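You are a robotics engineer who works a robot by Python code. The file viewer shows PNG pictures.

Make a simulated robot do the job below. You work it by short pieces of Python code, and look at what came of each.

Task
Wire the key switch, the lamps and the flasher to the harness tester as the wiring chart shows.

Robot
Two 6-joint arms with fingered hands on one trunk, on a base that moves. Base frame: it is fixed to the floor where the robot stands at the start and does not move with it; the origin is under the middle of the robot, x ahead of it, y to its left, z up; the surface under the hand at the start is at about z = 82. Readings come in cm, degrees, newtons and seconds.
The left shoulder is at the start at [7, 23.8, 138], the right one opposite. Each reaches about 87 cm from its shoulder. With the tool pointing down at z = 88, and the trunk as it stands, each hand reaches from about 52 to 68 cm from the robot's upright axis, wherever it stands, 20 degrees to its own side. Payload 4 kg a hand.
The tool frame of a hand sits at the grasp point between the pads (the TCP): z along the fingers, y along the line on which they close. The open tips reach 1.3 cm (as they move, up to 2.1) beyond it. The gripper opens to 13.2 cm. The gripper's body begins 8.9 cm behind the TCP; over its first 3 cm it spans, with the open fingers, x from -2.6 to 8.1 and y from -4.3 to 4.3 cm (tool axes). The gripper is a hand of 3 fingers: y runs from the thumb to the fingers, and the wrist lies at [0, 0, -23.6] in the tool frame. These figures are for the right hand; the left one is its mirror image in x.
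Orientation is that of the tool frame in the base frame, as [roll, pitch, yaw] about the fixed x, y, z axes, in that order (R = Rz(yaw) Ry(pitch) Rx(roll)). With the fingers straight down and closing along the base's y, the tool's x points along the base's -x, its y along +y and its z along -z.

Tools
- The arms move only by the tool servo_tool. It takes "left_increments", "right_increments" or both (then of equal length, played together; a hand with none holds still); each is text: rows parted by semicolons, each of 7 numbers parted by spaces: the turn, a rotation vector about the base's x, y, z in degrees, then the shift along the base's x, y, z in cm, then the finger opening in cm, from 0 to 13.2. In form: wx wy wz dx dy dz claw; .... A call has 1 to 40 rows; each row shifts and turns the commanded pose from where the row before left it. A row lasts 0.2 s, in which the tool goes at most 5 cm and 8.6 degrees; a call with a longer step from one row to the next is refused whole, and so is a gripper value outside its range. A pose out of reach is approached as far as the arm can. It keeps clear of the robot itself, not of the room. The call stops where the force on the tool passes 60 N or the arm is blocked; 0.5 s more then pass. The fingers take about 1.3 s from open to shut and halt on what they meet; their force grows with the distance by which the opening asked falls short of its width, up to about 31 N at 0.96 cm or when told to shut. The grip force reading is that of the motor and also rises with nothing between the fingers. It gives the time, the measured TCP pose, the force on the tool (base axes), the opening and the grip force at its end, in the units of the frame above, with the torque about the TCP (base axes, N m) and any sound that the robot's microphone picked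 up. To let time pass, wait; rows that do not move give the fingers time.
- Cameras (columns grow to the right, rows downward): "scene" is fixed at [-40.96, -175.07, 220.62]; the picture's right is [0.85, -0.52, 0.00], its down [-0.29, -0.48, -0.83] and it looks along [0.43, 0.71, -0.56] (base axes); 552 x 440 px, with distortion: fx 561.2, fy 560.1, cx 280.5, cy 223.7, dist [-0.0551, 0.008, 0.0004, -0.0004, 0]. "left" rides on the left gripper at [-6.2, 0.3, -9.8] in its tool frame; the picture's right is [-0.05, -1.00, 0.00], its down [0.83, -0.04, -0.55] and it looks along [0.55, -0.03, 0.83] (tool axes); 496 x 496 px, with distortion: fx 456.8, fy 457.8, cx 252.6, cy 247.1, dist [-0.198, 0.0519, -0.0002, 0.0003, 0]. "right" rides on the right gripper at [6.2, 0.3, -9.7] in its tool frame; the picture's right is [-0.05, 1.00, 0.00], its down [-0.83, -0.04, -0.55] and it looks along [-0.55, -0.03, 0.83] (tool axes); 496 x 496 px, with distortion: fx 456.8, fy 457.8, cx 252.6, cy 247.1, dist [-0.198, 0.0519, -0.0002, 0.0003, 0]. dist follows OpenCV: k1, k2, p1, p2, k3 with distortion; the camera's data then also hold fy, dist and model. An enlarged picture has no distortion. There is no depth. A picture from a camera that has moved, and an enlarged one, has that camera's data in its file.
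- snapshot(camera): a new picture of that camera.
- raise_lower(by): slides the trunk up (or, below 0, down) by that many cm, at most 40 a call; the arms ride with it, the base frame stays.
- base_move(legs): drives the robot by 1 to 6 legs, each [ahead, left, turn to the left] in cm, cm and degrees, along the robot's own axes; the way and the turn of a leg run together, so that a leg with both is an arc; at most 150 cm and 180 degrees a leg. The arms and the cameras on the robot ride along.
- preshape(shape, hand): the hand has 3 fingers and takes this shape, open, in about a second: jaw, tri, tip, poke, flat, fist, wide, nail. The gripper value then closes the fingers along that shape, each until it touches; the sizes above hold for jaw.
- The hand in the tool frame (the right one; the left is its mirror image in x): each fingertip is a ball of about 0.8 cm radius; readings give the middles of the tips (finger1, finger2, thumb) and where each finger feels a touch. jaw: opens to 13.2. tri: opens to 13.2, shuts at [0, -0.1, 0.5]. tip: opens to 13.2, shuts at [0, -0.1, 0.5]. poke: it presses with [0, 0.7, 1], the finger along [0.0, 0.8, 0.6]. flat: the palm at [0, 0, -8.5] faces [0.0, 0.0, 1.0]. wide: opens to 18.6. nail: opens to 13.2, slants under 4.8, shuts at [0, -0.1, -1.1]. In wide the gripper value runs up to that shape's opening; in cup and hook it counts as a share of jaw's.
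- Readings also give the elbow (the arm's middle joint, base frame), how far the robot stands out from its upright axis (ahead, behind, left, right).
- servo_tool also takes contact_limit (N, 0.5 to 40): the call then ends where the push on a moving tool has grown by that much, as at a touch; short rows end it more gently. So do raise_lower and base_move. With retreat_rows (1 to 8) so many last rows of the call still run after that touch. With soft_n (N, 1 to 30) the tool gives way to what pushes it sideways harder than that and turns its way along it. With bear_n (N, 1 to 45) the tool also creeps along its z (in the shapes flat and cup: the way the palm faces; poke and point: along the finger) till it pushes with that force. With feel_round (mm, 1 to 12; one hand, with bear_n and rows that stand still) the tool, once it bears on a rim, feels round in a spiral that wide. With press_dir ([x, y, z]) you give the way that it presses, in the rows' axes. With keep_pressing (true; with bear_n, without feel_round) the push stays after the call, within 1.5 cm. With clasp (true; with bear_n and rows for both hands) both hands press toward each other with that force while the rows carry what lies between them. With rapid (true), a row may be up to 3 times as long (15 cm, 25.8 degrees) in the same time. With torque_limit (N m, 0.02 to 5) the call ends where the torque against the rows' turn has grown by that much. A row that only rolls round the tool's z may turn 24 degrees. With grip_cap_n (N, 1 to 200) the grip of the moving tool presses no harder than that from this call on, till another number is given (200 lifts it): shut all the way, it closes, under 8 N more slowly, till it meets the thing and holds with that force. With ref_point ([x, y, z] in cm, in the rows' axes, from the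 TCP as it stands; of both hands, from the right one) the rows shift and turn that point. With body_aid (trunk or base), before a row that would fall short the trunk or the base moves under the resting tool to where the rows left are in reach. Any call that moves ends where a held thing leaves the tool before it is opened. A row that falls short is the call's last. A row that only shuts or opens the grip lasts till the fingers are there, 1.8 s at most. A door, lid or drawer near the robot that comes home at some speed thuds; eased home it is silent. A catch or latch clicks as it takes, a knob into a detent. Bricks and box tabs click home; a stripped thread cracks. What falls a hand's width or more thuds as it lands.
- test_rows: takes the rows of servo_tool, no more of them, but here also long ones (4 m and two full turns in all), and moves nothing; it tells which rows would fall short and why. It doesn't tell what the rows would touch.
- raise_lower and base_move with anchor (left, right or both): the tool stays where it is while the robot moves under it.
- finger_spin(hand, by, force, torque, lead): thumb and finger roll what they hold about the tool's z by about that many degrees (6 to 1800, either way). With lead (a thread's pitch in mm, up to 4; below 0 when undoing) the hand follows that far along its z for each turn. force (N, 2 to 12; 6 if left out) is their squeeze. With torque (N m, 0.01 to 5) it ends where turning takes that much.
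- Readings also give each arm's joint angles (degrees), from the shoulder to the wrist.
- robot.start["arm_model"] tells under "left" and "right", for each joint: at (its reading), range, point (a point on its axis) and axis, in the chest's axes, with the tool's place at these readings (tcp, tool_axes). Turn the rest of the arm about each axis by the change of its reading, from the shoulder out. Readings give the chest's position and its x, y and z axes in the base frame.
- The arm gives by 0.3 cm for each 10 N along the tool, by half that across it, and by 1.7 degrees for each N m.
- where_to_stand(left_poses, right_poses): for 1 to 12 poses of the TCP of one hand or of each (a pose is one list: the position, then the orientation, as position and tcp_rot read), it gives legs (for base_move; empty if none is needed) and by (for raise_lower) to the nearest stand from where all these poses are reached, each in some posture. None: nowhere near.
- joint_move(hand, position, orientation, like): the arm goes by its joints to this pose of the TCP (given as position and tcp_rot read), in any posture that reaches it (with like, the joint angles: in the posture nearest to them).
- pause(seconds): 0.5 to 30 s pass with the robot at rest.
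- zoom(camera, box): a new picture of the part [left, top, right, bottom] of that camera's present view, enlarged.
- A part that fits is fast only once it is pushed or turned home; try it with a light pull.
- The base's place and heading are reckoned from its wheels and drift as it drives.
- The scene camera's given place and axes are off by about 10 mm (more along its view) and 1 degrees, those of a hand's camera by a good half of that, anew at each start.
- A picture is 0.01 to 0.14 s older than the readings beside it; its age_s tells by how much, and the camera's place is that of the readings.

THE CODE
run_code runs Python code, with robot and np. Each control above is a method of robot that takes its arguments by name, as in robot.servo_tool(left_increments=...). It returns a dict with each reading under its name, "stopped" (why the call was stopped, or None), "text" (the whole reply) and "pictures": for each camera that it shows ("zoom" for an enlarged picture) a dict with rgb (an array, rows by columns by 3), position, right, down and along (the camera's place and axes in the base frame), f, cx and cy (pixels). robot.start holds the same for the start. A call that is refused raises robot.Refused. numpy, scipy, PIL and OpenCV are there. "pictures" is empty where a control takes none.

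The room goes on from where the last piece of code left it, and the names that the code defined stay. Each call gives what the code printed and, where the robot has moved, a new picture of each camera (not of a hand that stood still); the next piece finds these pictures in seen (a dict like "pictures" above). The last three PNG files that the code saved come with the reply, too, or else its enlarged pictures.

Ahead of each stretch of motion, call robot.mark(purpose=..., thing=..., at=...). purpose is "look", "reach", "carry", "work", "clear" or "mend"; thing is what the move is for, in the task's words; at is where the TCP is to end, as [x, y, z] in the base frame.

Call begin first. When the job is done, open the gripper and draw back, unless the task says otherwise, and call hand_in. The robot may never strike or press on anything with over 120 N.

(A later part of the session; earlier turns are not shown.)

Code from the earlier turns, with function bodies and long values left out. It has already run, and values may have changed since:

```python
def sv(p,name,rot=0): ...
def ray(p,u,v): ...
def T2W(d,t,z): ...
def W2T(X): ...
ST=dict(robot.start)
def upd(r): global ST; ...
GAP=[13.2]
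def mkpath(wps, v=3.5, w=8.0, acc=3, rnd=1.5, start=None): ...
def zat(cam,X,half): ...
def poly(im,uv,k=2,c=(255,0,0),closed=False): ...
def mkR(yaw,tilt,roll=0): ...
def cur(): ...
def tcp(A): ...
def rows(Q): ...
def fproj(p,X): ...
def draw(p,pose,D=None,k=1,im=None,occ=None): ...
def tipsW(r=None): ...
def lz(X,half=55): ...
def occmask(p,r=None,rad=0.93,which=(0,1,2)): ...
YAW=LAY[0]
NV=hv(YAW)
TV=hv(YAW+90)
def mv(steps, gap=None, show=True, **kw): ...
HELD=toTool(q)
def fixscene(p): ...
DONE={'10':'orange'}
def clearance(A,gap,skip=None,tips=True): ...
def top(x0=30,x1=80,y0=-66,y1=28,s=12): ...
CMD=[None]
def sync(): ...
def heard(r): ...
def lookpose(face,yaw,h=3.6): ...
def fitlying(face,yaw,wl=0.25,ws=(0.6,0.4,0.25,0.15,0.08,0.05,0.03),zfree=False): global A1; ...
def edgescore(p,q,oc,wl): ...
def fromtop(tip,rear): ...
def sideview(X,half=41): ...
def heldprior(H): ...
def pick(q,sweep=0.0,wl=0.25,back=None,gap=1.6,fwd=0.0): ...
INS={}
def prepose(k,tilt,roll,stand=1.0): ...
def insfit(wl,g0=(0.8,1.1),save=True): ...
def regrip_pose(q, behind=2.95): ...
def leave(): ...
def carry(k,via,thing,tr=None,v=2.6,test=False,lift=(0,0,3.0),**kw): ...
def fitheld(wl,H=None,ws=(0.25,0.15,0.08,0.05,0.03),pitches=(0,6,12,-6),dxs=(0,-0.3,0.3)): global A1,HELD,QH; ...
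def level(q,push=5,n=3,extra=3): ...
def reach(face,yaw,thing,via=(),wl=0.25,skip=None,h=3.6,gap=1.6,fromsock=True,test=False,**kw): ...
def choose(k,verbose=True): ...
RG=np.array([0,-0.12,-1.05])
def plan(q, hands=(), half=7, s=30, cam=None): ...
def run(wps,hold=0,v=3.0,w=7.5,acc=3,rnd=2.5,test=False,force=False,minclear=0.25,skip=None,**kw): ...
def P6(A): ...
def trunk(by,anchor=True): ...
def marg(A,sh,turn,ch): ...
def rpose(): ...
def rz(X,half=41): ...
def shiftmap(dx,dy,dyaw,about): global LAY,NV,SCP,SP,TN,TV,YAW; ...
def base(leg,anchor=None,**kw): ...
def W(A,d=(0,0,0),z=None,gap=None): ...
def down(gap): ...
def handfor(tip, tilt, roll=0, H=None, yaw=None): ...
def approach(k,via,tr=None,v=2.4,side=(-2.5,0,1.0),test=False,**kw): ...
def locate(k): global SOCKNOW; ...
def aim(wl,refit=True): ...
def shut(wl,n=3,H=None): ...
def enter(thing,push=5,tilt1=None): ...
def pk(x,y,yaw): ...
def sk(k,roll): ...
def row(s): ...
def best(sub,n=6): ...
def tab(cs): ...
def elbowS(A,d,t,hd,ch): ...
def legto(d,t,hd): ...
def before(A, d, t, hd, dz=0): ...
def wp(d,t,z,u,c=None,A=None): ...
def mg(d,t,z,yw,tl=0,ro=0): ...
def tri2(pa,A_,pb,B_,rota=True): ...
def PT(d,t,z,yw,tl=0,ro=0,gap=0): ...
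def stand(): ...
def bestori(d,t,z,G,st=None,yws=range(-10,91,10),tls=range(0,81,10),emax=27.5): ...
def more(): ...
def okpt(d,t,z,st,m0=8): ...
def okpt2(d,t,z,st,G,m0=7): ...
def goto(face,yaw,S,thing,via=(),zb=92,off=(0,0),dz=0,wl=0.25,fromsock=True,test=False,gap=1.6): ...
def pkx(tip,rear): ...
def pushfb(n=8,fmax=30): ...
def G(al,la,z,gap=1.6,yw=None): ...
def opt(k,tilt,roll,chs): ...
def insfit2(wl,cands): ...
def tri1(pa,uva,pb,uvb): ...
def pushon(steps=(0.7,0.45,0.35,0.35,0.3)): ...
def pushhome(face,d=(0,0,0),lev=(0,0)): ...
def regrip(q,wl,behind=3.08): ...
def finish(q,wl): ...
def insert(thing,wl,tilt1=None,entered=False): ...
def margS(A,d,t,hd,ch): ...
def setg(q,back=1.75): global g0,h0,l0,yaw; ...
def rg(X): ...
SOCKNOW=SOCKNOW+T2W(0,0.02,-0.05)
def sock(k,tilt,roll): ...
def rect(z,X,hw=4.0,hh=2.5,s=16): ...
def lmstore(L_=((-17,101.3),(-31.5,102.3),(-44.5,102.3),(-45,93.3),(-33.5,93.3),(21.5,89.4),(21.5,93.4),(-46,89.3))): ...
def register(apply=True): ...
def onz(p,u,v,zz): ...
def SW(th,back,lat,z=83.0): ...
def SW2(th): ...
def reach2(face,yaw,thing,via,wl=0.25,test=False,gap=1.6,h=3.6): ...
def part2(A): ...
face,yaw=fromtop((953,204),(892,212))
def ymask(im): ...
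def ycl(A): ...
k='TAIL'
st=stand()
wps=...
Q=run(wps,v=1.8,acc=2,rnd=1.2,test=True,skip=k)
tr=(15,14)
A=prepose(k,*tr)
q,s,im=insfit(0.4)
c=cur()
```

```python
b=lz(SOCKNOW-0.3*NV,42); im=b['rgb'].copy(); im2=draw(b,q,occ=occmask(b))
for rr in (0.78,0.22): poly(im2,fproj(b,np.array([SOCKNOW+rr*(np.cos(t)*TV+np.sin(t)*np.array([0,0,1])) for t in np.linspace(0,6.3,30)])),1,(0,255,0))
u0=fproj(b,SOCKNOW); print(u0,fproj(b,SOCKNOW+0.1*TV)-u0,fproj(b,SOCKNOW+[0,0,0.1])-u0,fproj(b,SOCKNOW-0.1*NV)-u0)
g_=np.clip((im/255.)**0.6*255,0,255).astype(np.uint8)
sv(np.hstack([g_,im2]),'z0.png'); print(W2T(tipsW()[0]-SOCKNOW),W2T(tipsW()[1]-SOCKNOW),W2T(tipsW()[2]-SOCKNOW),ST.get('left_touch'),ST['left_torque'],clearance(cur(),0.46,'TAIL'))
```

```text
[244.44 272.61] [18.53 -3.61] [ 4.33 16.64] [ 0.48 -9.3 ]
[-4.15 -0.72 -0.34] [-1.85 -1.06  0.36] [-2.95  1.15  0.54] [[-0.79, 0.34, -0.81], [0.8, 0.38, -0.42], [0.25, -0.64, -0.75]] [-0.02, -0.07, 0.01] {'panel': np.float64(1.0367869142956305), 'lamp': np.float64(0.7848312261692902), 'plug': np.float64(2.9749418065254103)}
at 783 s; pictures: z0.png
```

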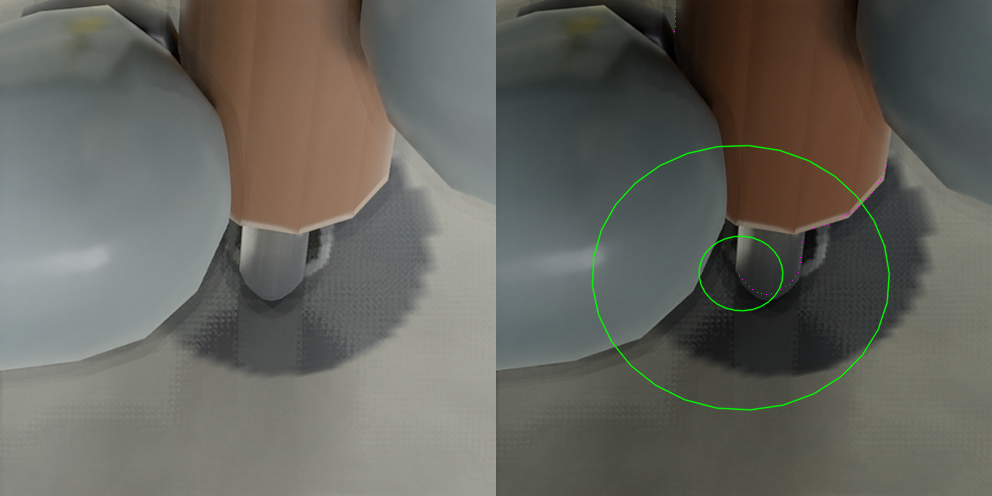

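```python
robot.mark(purpose='mend',thing='brown lead, pin re-aimed at TAIL',at=list(tcp(cur()).round(1)))
mv([(-0.3,0,0),(-0.1,0.11,-0.23),(0,0,0),(0,0,0)])
S0=SOCKNOW.copy(); print(locate(k),W2T(SOCKNOW-S0))
b=lz(SOCKNOW-0.3*NV,42); im=b['rgb'].copy(); im2=im.copy()
for rr in (0.78,0.22): poly(im2,fproj(b,np.array([SOCKNOW+rr*(np.cos(t)*TV+np.sin(t)*np.array([0,0,1])) for t in np.linspace(0,6.3,30)])),1,(0,255,0))
u0=fproj(b,SOCKNOW); print(u0)
g_=np.clip((im/255.)**0.6*255,0,255).astype(np.uint8)
sv(np.hstack([g_,im2]),'z0.png')
```

```text
t 784.0 moved [-0.02  0.07 -0.11] ytr [-10.14  18.26  13.99] F [-0.97  0.36 -0.1 ] gap 0.43 gf 5.4 stop None []
0 [-0.01  0.08 -0.24]
[247.87 274.46]
at 784 s; pictures: scene, z0.png
```

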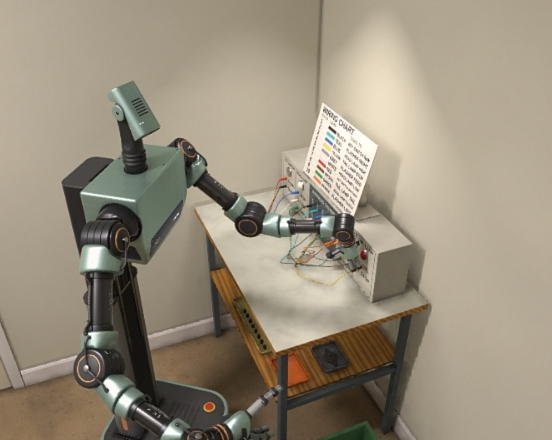

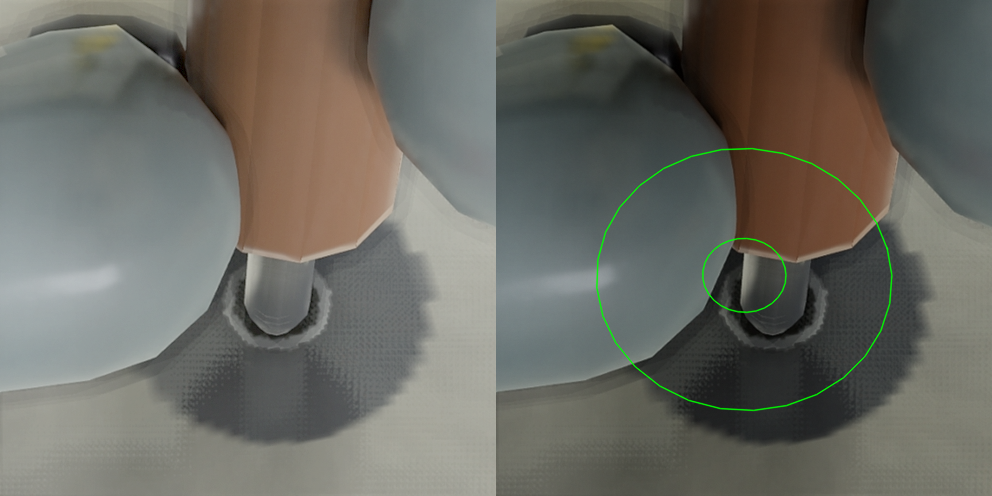

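```python
o,dr=ray(b,278,303); SOCKNOW=o+dr*((SP[k]-o)@NV)/(dr@NV); print(W2T(SOCKNOW-SP[k]))
robot.mark(purpose='work',thing='brown lead, plug into tail lamp TAIL',at=list((SP[k]-2.4*NV-[0,0,1]).round(1)))
mv([(0.15,0,0),(0.15,0,0),(0,0,0),(0,0,0),(0,0,0)],bear_n=5.5,press_dir=list(NV),grip_cap_n=8)
q,s,im=insfit(0.4); c=cur(); print('face in hand',(mkR(*c[3:]).T@(q[:3]-tcp(c))).round(2))
b=lz(SOCKNOW-0.3*NV,42); im2=b['rgb'].copy(); im2=np.clip((im2/255.)**0.6*255,0,255).astype(np.uint8)
for rr in (0.78,0.22): poly(im2,fproj(b,np.array([SOCKNOW+rr*(np.cos(t)*TV+np.sin(t)*np.array([0,0,1])) for t in np.linspace(0,6.3,30)])),1,(0,255,0))
sv(np.hstack([im,im2]),'z0.png')
```

```text
[0.   0.12 0.2 ]
t 785.5 moved [ 0.59 -0.22  0.03] ytr [-10.16  18.16  14.  ] F [-2.93  1.27  0.4 ] gap 0.38 gf 8.1 stop None []
face rel [-0.91 -0.16 -0.02] yaw/pitch 0.5 -2.1 score 0.76
face in hand [ 1.34 -0.13 -0.44]
at 785 s; pictures: scene, left, z0.png
```

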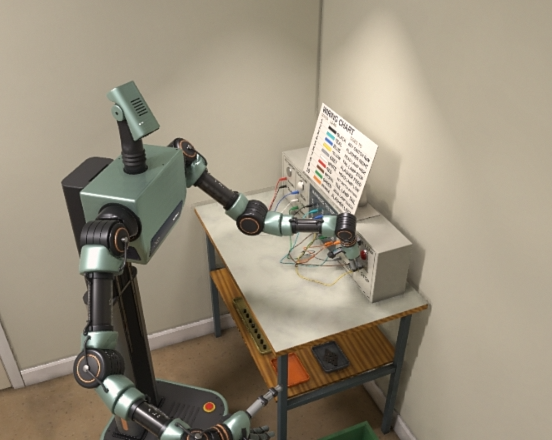

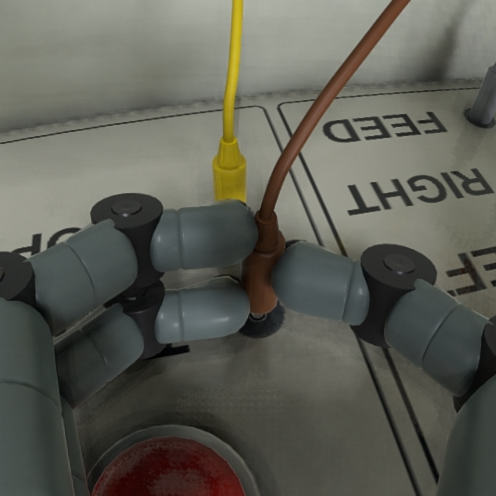

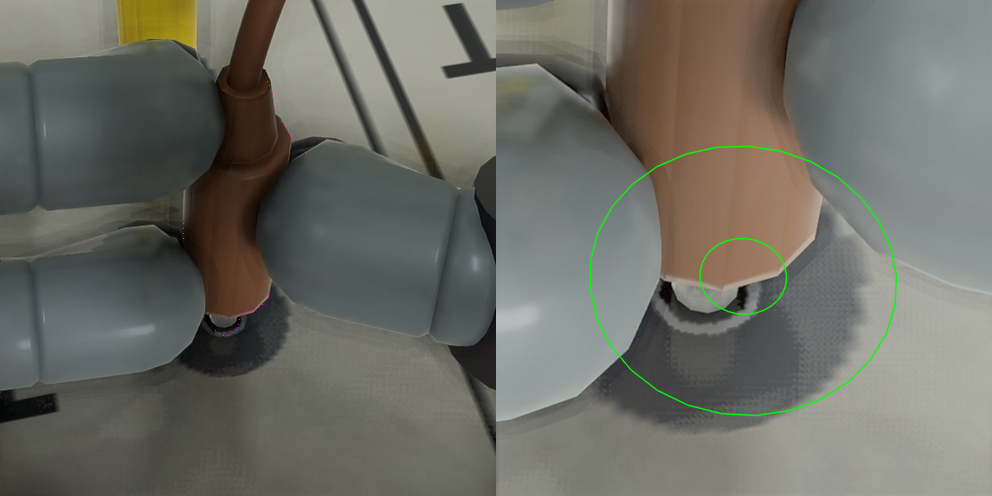

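```python
o,dr=ray(b,210,293); SOCKNOW=o+dr*((SP[k]-o)@NV)/(dr@NV); print(W2T(SOCKNOW-SP[k]))
c=cur(); print(c,[W2T(t_-SOCKNOW).round(2) for t_ in tipsW()])
for dd in (0,0.2,0.4):
    for dt_ in (0,2): print(dd,dt_,{n:round(float(v),2) for n,v in clearance(np.r_[c[:3]+dd*NV-(SOCKNOW-SP[k]),c[3],c[4]+dt_,c[5]],0.4,k).items()})
q,s,im=insfit(0.4); print(RG)
sv(np.hstack([im,sideview(SP[k]-2*NV+[0,0,2],41)]),'z0.png')
```

```text
[ 0.   -0.09  0.26]
[ 66.04 -52.07  94.   -10.16  18.16  14.  ] [array([-3.58, -0.88, -0.44]), array([-1.27, -1.21,  0.26]), array([-2.37,  1.  ,  0.45])]
0 0 {'panel': 0.47, 'lamp': 0.39, 'plug': 2.55}
0 2 {'panel': 0.5, 'lamp': 0.54, 'plug': 2.5}
0.2 0 {'panel': 0.27, 'lamp': 0.22, 'plug': 2.52}
0.2 2 {'panel': 0.3, 'lamp': 0.37, 'plug': 2.48}
0.4 0 {'panel': 0.07, 'lamp': 0.07, 'plug': 2.48}
0.4 2 {'panel': 0.1, 'lamp': 0.21, 'plug': 2.44}
face rel [-1.02 -0.01  0.01] yaw/pitch 0.1 -1.6 score 0.81
[ 0.   -0.12 -1.05]
at 785 s; pictures: z0.png
```

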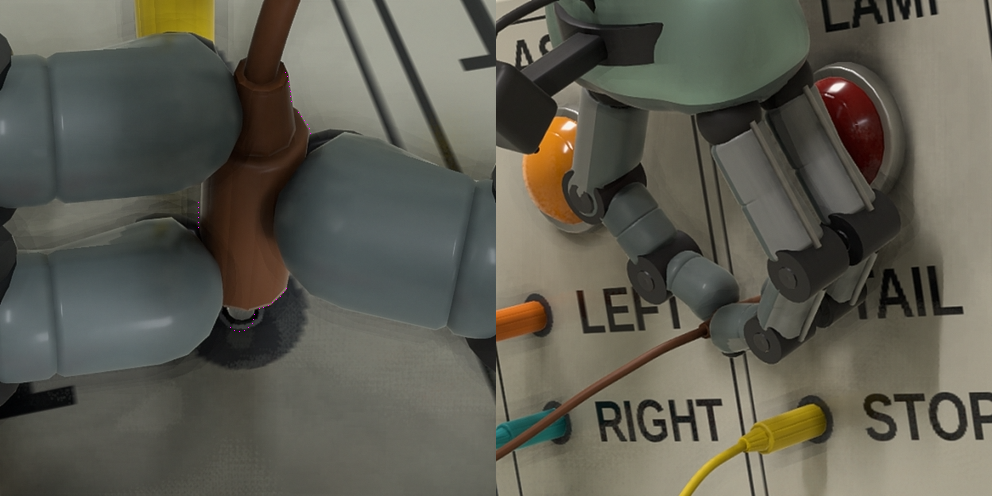

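```python
r=mv([(0.1,0,0,1),(0.1,0,0,1),(0,0,0),(0,0,0),(0,0,0)],bear_n=8.5,press_dir=list(NV),grip_cap_n=11)
print(W2T(np.array(r['left_mean force'])),r.get('left_touch'),[W2T(t_-SOCKNOW).round(2) for t_ in tipsW()])
q,s,im=insfit(0.4,(0.6,0.8,1.0)); c=cur(); print('face in hand',(mkR(*c[3:]).T@(q[:3]-tcp(c))).round(2))
b=lz(SOCKNOW-0.3*NV,42); im2=b['rgb'].copy(); im2=np.clip((im2/255.)**0.6*255,0,255).astype(np.uint8)
for rr in (0.78,0.22): poly(im2,fproj(b,np.array([SOCKNOW+rr*(np.cos(t)*TV+np.sin(t)*np.array([0,0,1])) for t in np.linspace(0,6.3,30)])),1,(0,255,0))
sv(np.hstack([im,im2]),'z0.png')
```

```text
t 786.7 moved [ 0.25  0.21 -0.08] ytr [-10.26  19.83  14.15] F [-7.87  1.23  0.7 ] gap 0.36 gf 11.5 stop None []
[-6.58  1.08 -0.12] [[-0.82, 0.28, -0.75], [0.7, 0.35, -0.35], [0.29, -0.59, -0.62]] [array([-3.32, -0.66, -0.56]), array([-1.08, -0.93,  0.14]), array([-2.12,  1.2 ,  0.37])]
face rel [-0.89  0.14 -0.  ] yaw/pitch -0.8 -0.5 score 0.76
face in hand [ 1.17 -0.06 -0.64]
at 787 s; pictures: scene, left, z0.png
```

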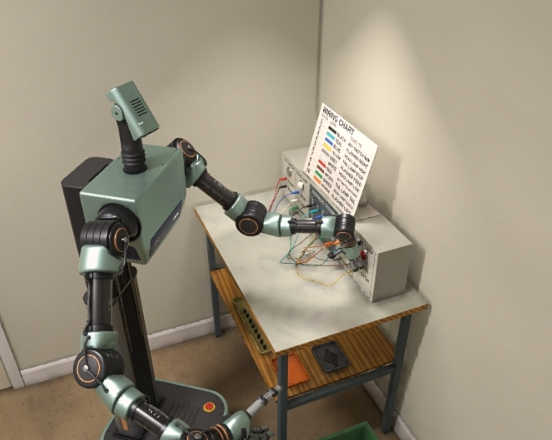

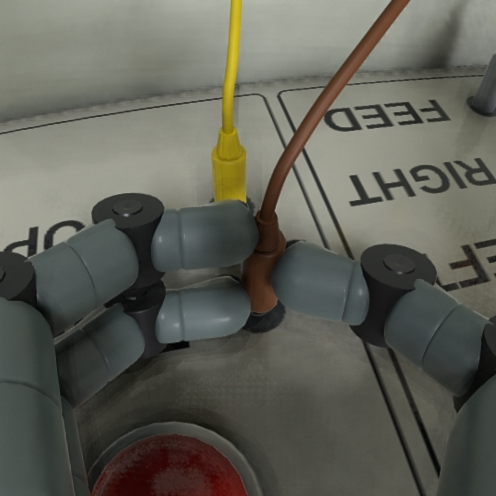

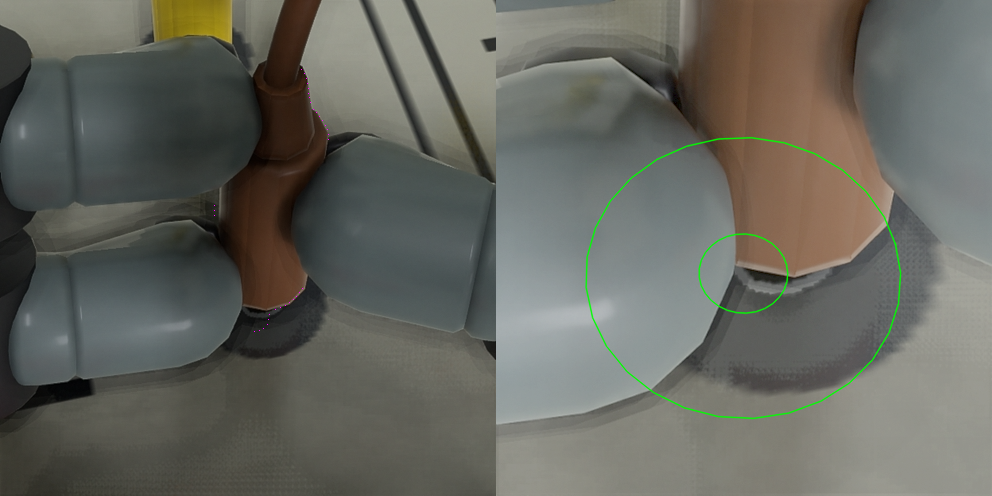

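```python
o,dr=ray(b,285,250); SOCKNOW=o+dr*((SP[k]-o)@NV)/(dr@NV); print(W2T(SOCKNOW-SP[k]))
q,s,im=insfit(0.4,(0.5,0.7,0.9))
ok=finish(q,0.4); print(ok,len(DONE))
sv(sideview(SP[k]-2*NV,41),'z2.png')
```

```text
[0.   0.12 0.17]
face rel [-0.74 -0.   -0.01] yaw/pitch -0.2 -0.7 score 0.84
face rel [-0.4  -0.08 -0.13] yaw/pitch -1.0 2.0 score 0.85
todo [ 0.61  0.12 -0.28]
 push 0 F [-9.92  0.95  0.64] thumb [-3.13  1.03  0.01] gap 0.06 []
 push 1 F [-11.88   0.37  -1.1 ] thumb [-2.59  1.03  0.12] gap 0.06 ['heard: snap']
True 20
at 792 s; pictures: scene, left, z0.png, z2.png
```

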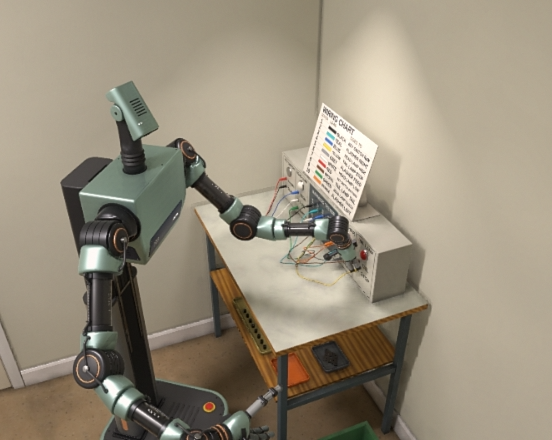

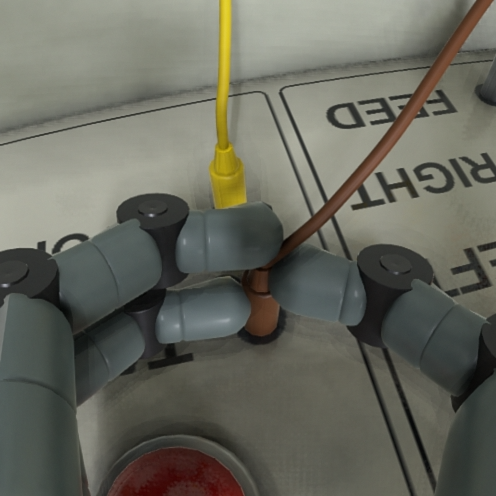

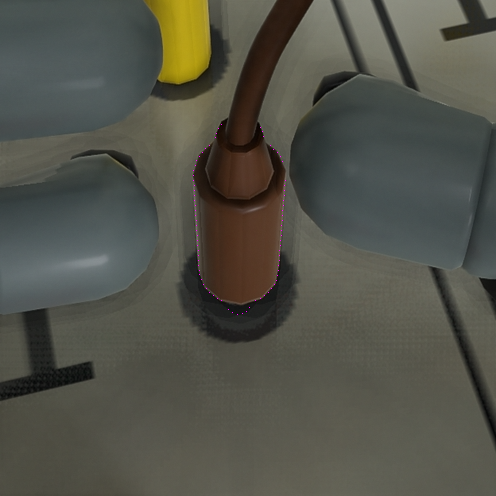

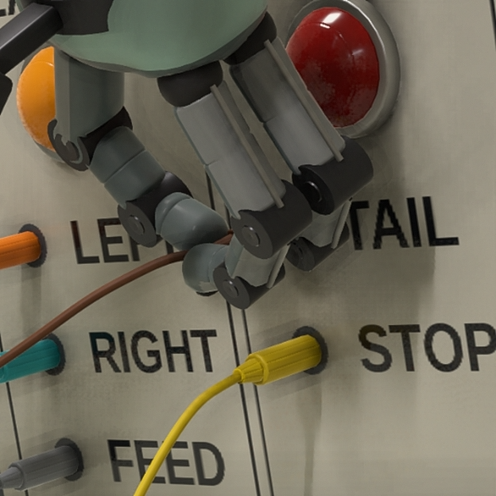

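```python
w=leave(); w[-1][4]=w[-2][4]; 
END=PT(55,-37,105,YAW-8,36,3,13.2)
w+=[PT(62,-40,101.5,YAW-4,29,6,6),END]
Q=run(w,skip='TAIL',test=True); print(Q[:,6].round(1))
```

```text
rows 11 margin (12.7, (10, array([  5., -10., 128., -29., -99., -77.]))) {'panel': 0.55, 'lamp': 0.9, 'plug': 2.27} every row is in reach
[ 0.   0.5  1.2  1.4  1.9  3.4  5.1  7.   9.5 11.6 12.8 13.2]
at 792 s; pictures: scene
```

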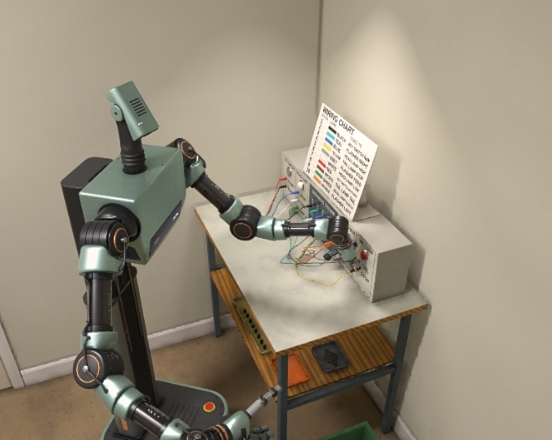

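```python
w=leave(); w[-1][4]=w[-2][4]; w+=[PT(62,-40,101.5,YAW-4,29,6,6),END]
Q=mkpath(w[1:],3.0,7.5,3,1.0,start=w[0][:6]); Q[:,6]=np.maximum(Q[:,6],1.2)
Q=np.r_[[np.r_[CMD[0],GAP[0]]],[w[0]],Q,Q[-1:]]
rs=rows(Q); print(robot.test_rows(left_increments=';'.join(rs))['text'][:30],len(rs))
robot.mark(purpose='clear',thing='brown lead, plug in tail lamp TAIL',at=list(tcp(END).round(1)))
r=upd(robot.servo_tool(left_increments=';'.join(rs))); GAP[0]=13.2; sync(); print(r['stopped'],heard(r),r['left_finger_gap'],W2T(cur()[:3]),r['left_force'])
sv(np.hstack([sideview(T2W(74,-41,92),41),sideview(T2W(74,-28.6,89.6),41)]),'z0.png')
sv(np.hstack([sideview(T2W(74,-12,92),41),sideview(T2W(74,16,92),41)]),'z1.png')
sv(top(),'z2.png')
```

```text
every row is in reach
left fin 14
None [] 12.38 [ 54.76 -36.93 105.16] [-0.4, -0.3, 0.1]
at 796 s; pictures: scene, left, z0.png, z1.png, z2.png
```

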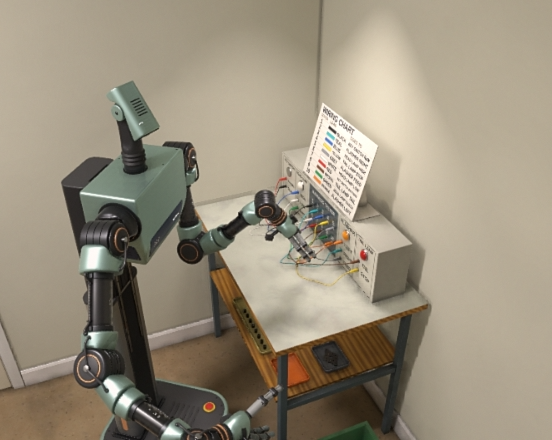

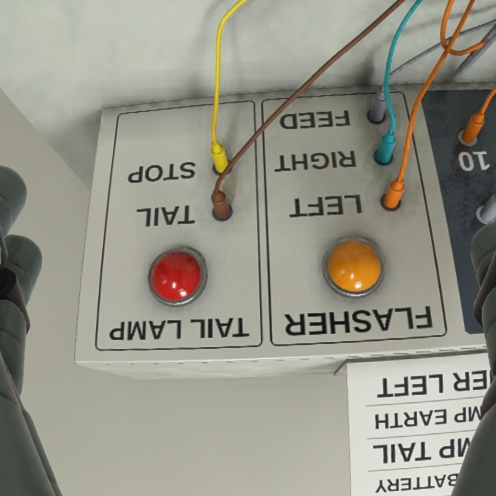

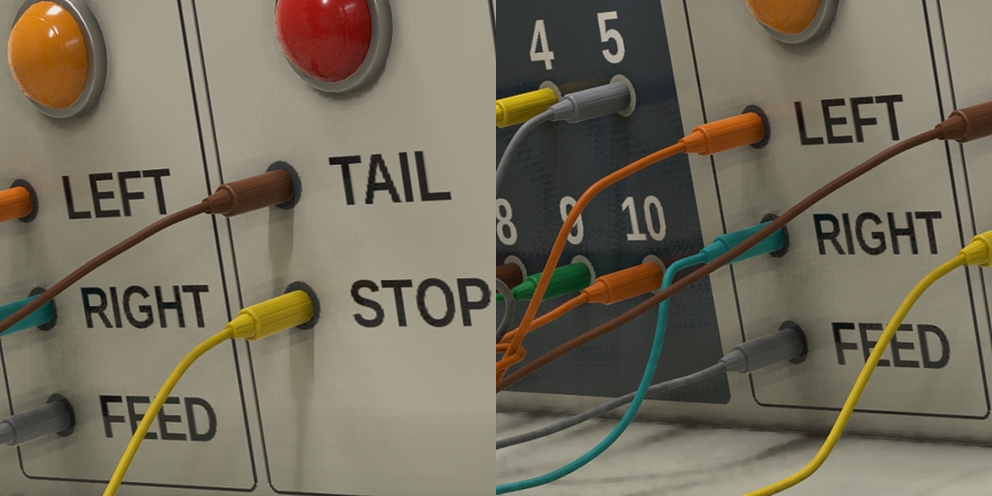

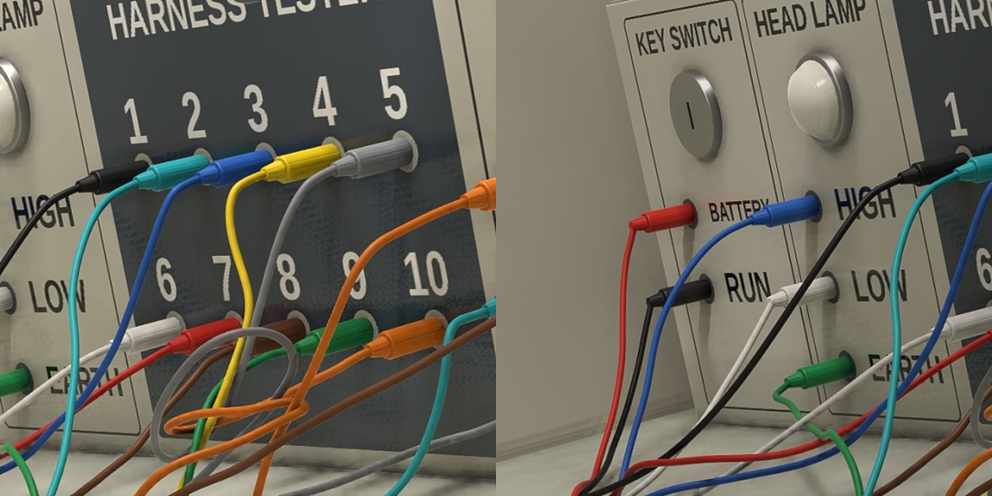

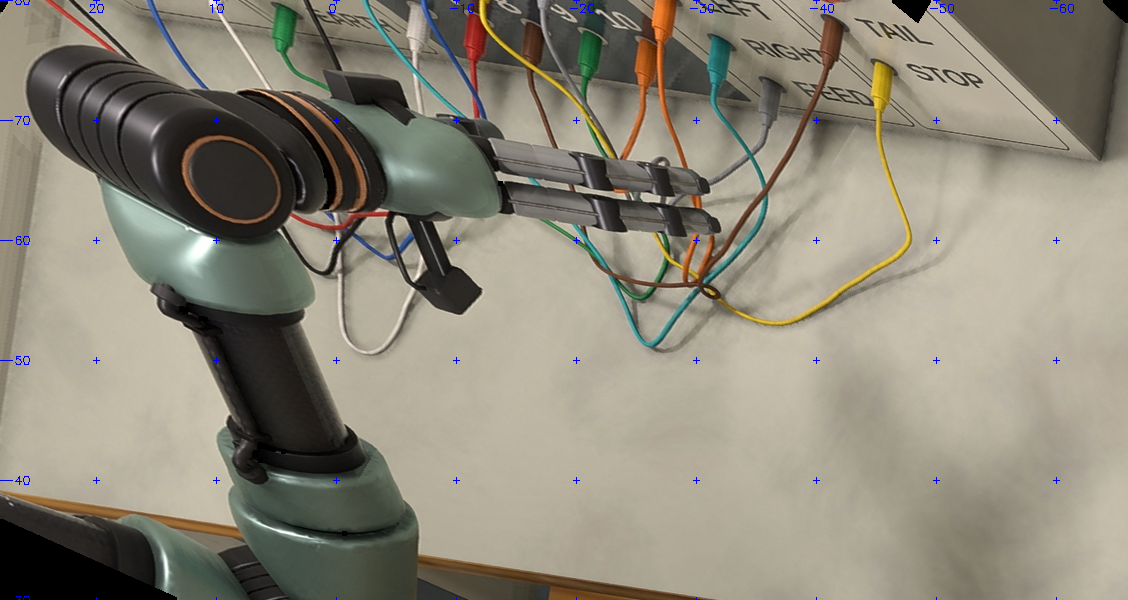

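```python
sv(np.hstack([sideview(T2W(79,-13,119),70),sideview(T2W(74,-12,90),41)]),'z0.png')
sv(np.hstack([zat('scene',T2W(74,-12,92),28)['rgb'],zat('scene',T2W(74,16,92),28)['rgb']]),'z1.png')
print(DONE)
```

```text
{'10': 'orange', 'FEED': 'grey', '5': 'grey', 'STOP': 'yellow', '9': 'green', '4': 'yellow', '8': 'brown', '3': 'blue', '7': 'red', 'RIGHT': 'teal', 'LEFT': 'orange', '2': 'teal', 'EARTH': 'green', '6': 'white', 'LOW': 'white', 'HIGH': 'blue', '1': 'black', 'RUN': 'black', 'BATTERY': 'red', 'TAIL': 'brown'}
at 796 s; pictures: z0.png, z1.png
```

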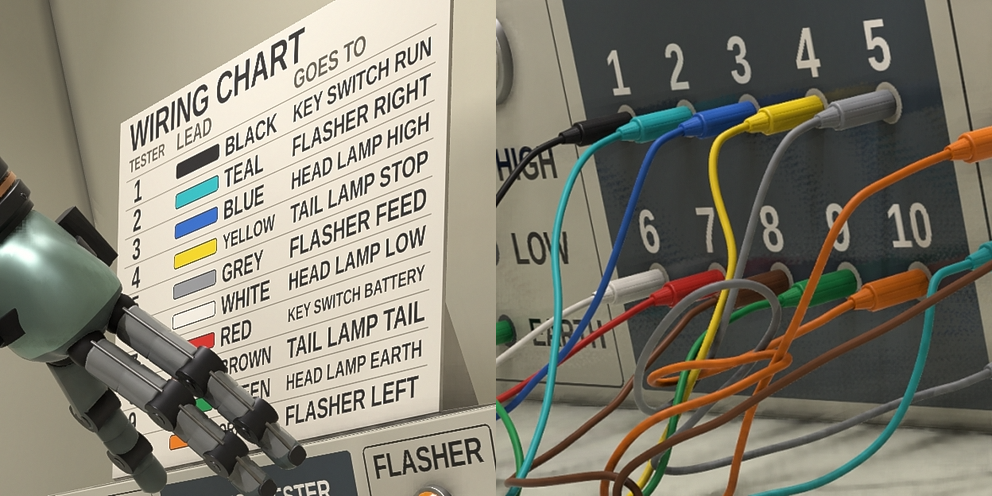

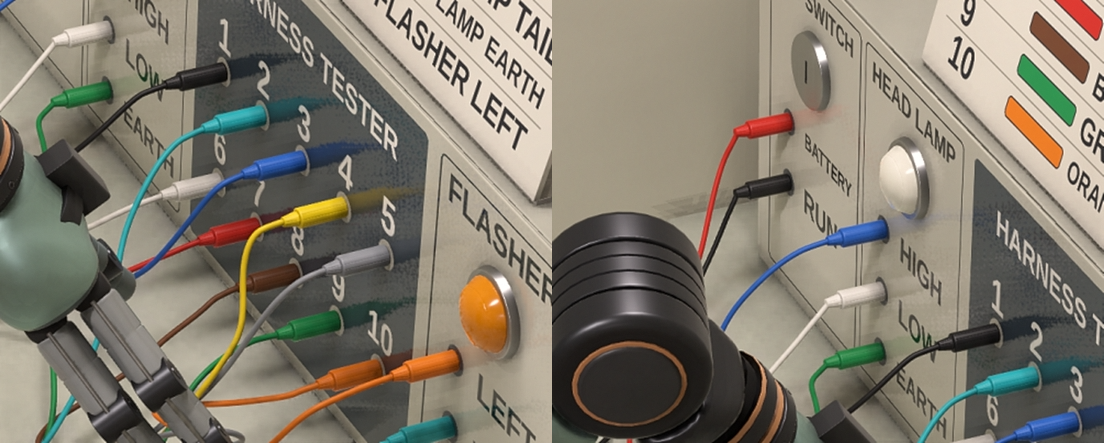

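Request:
hand_in()

```text
Handed in.
```

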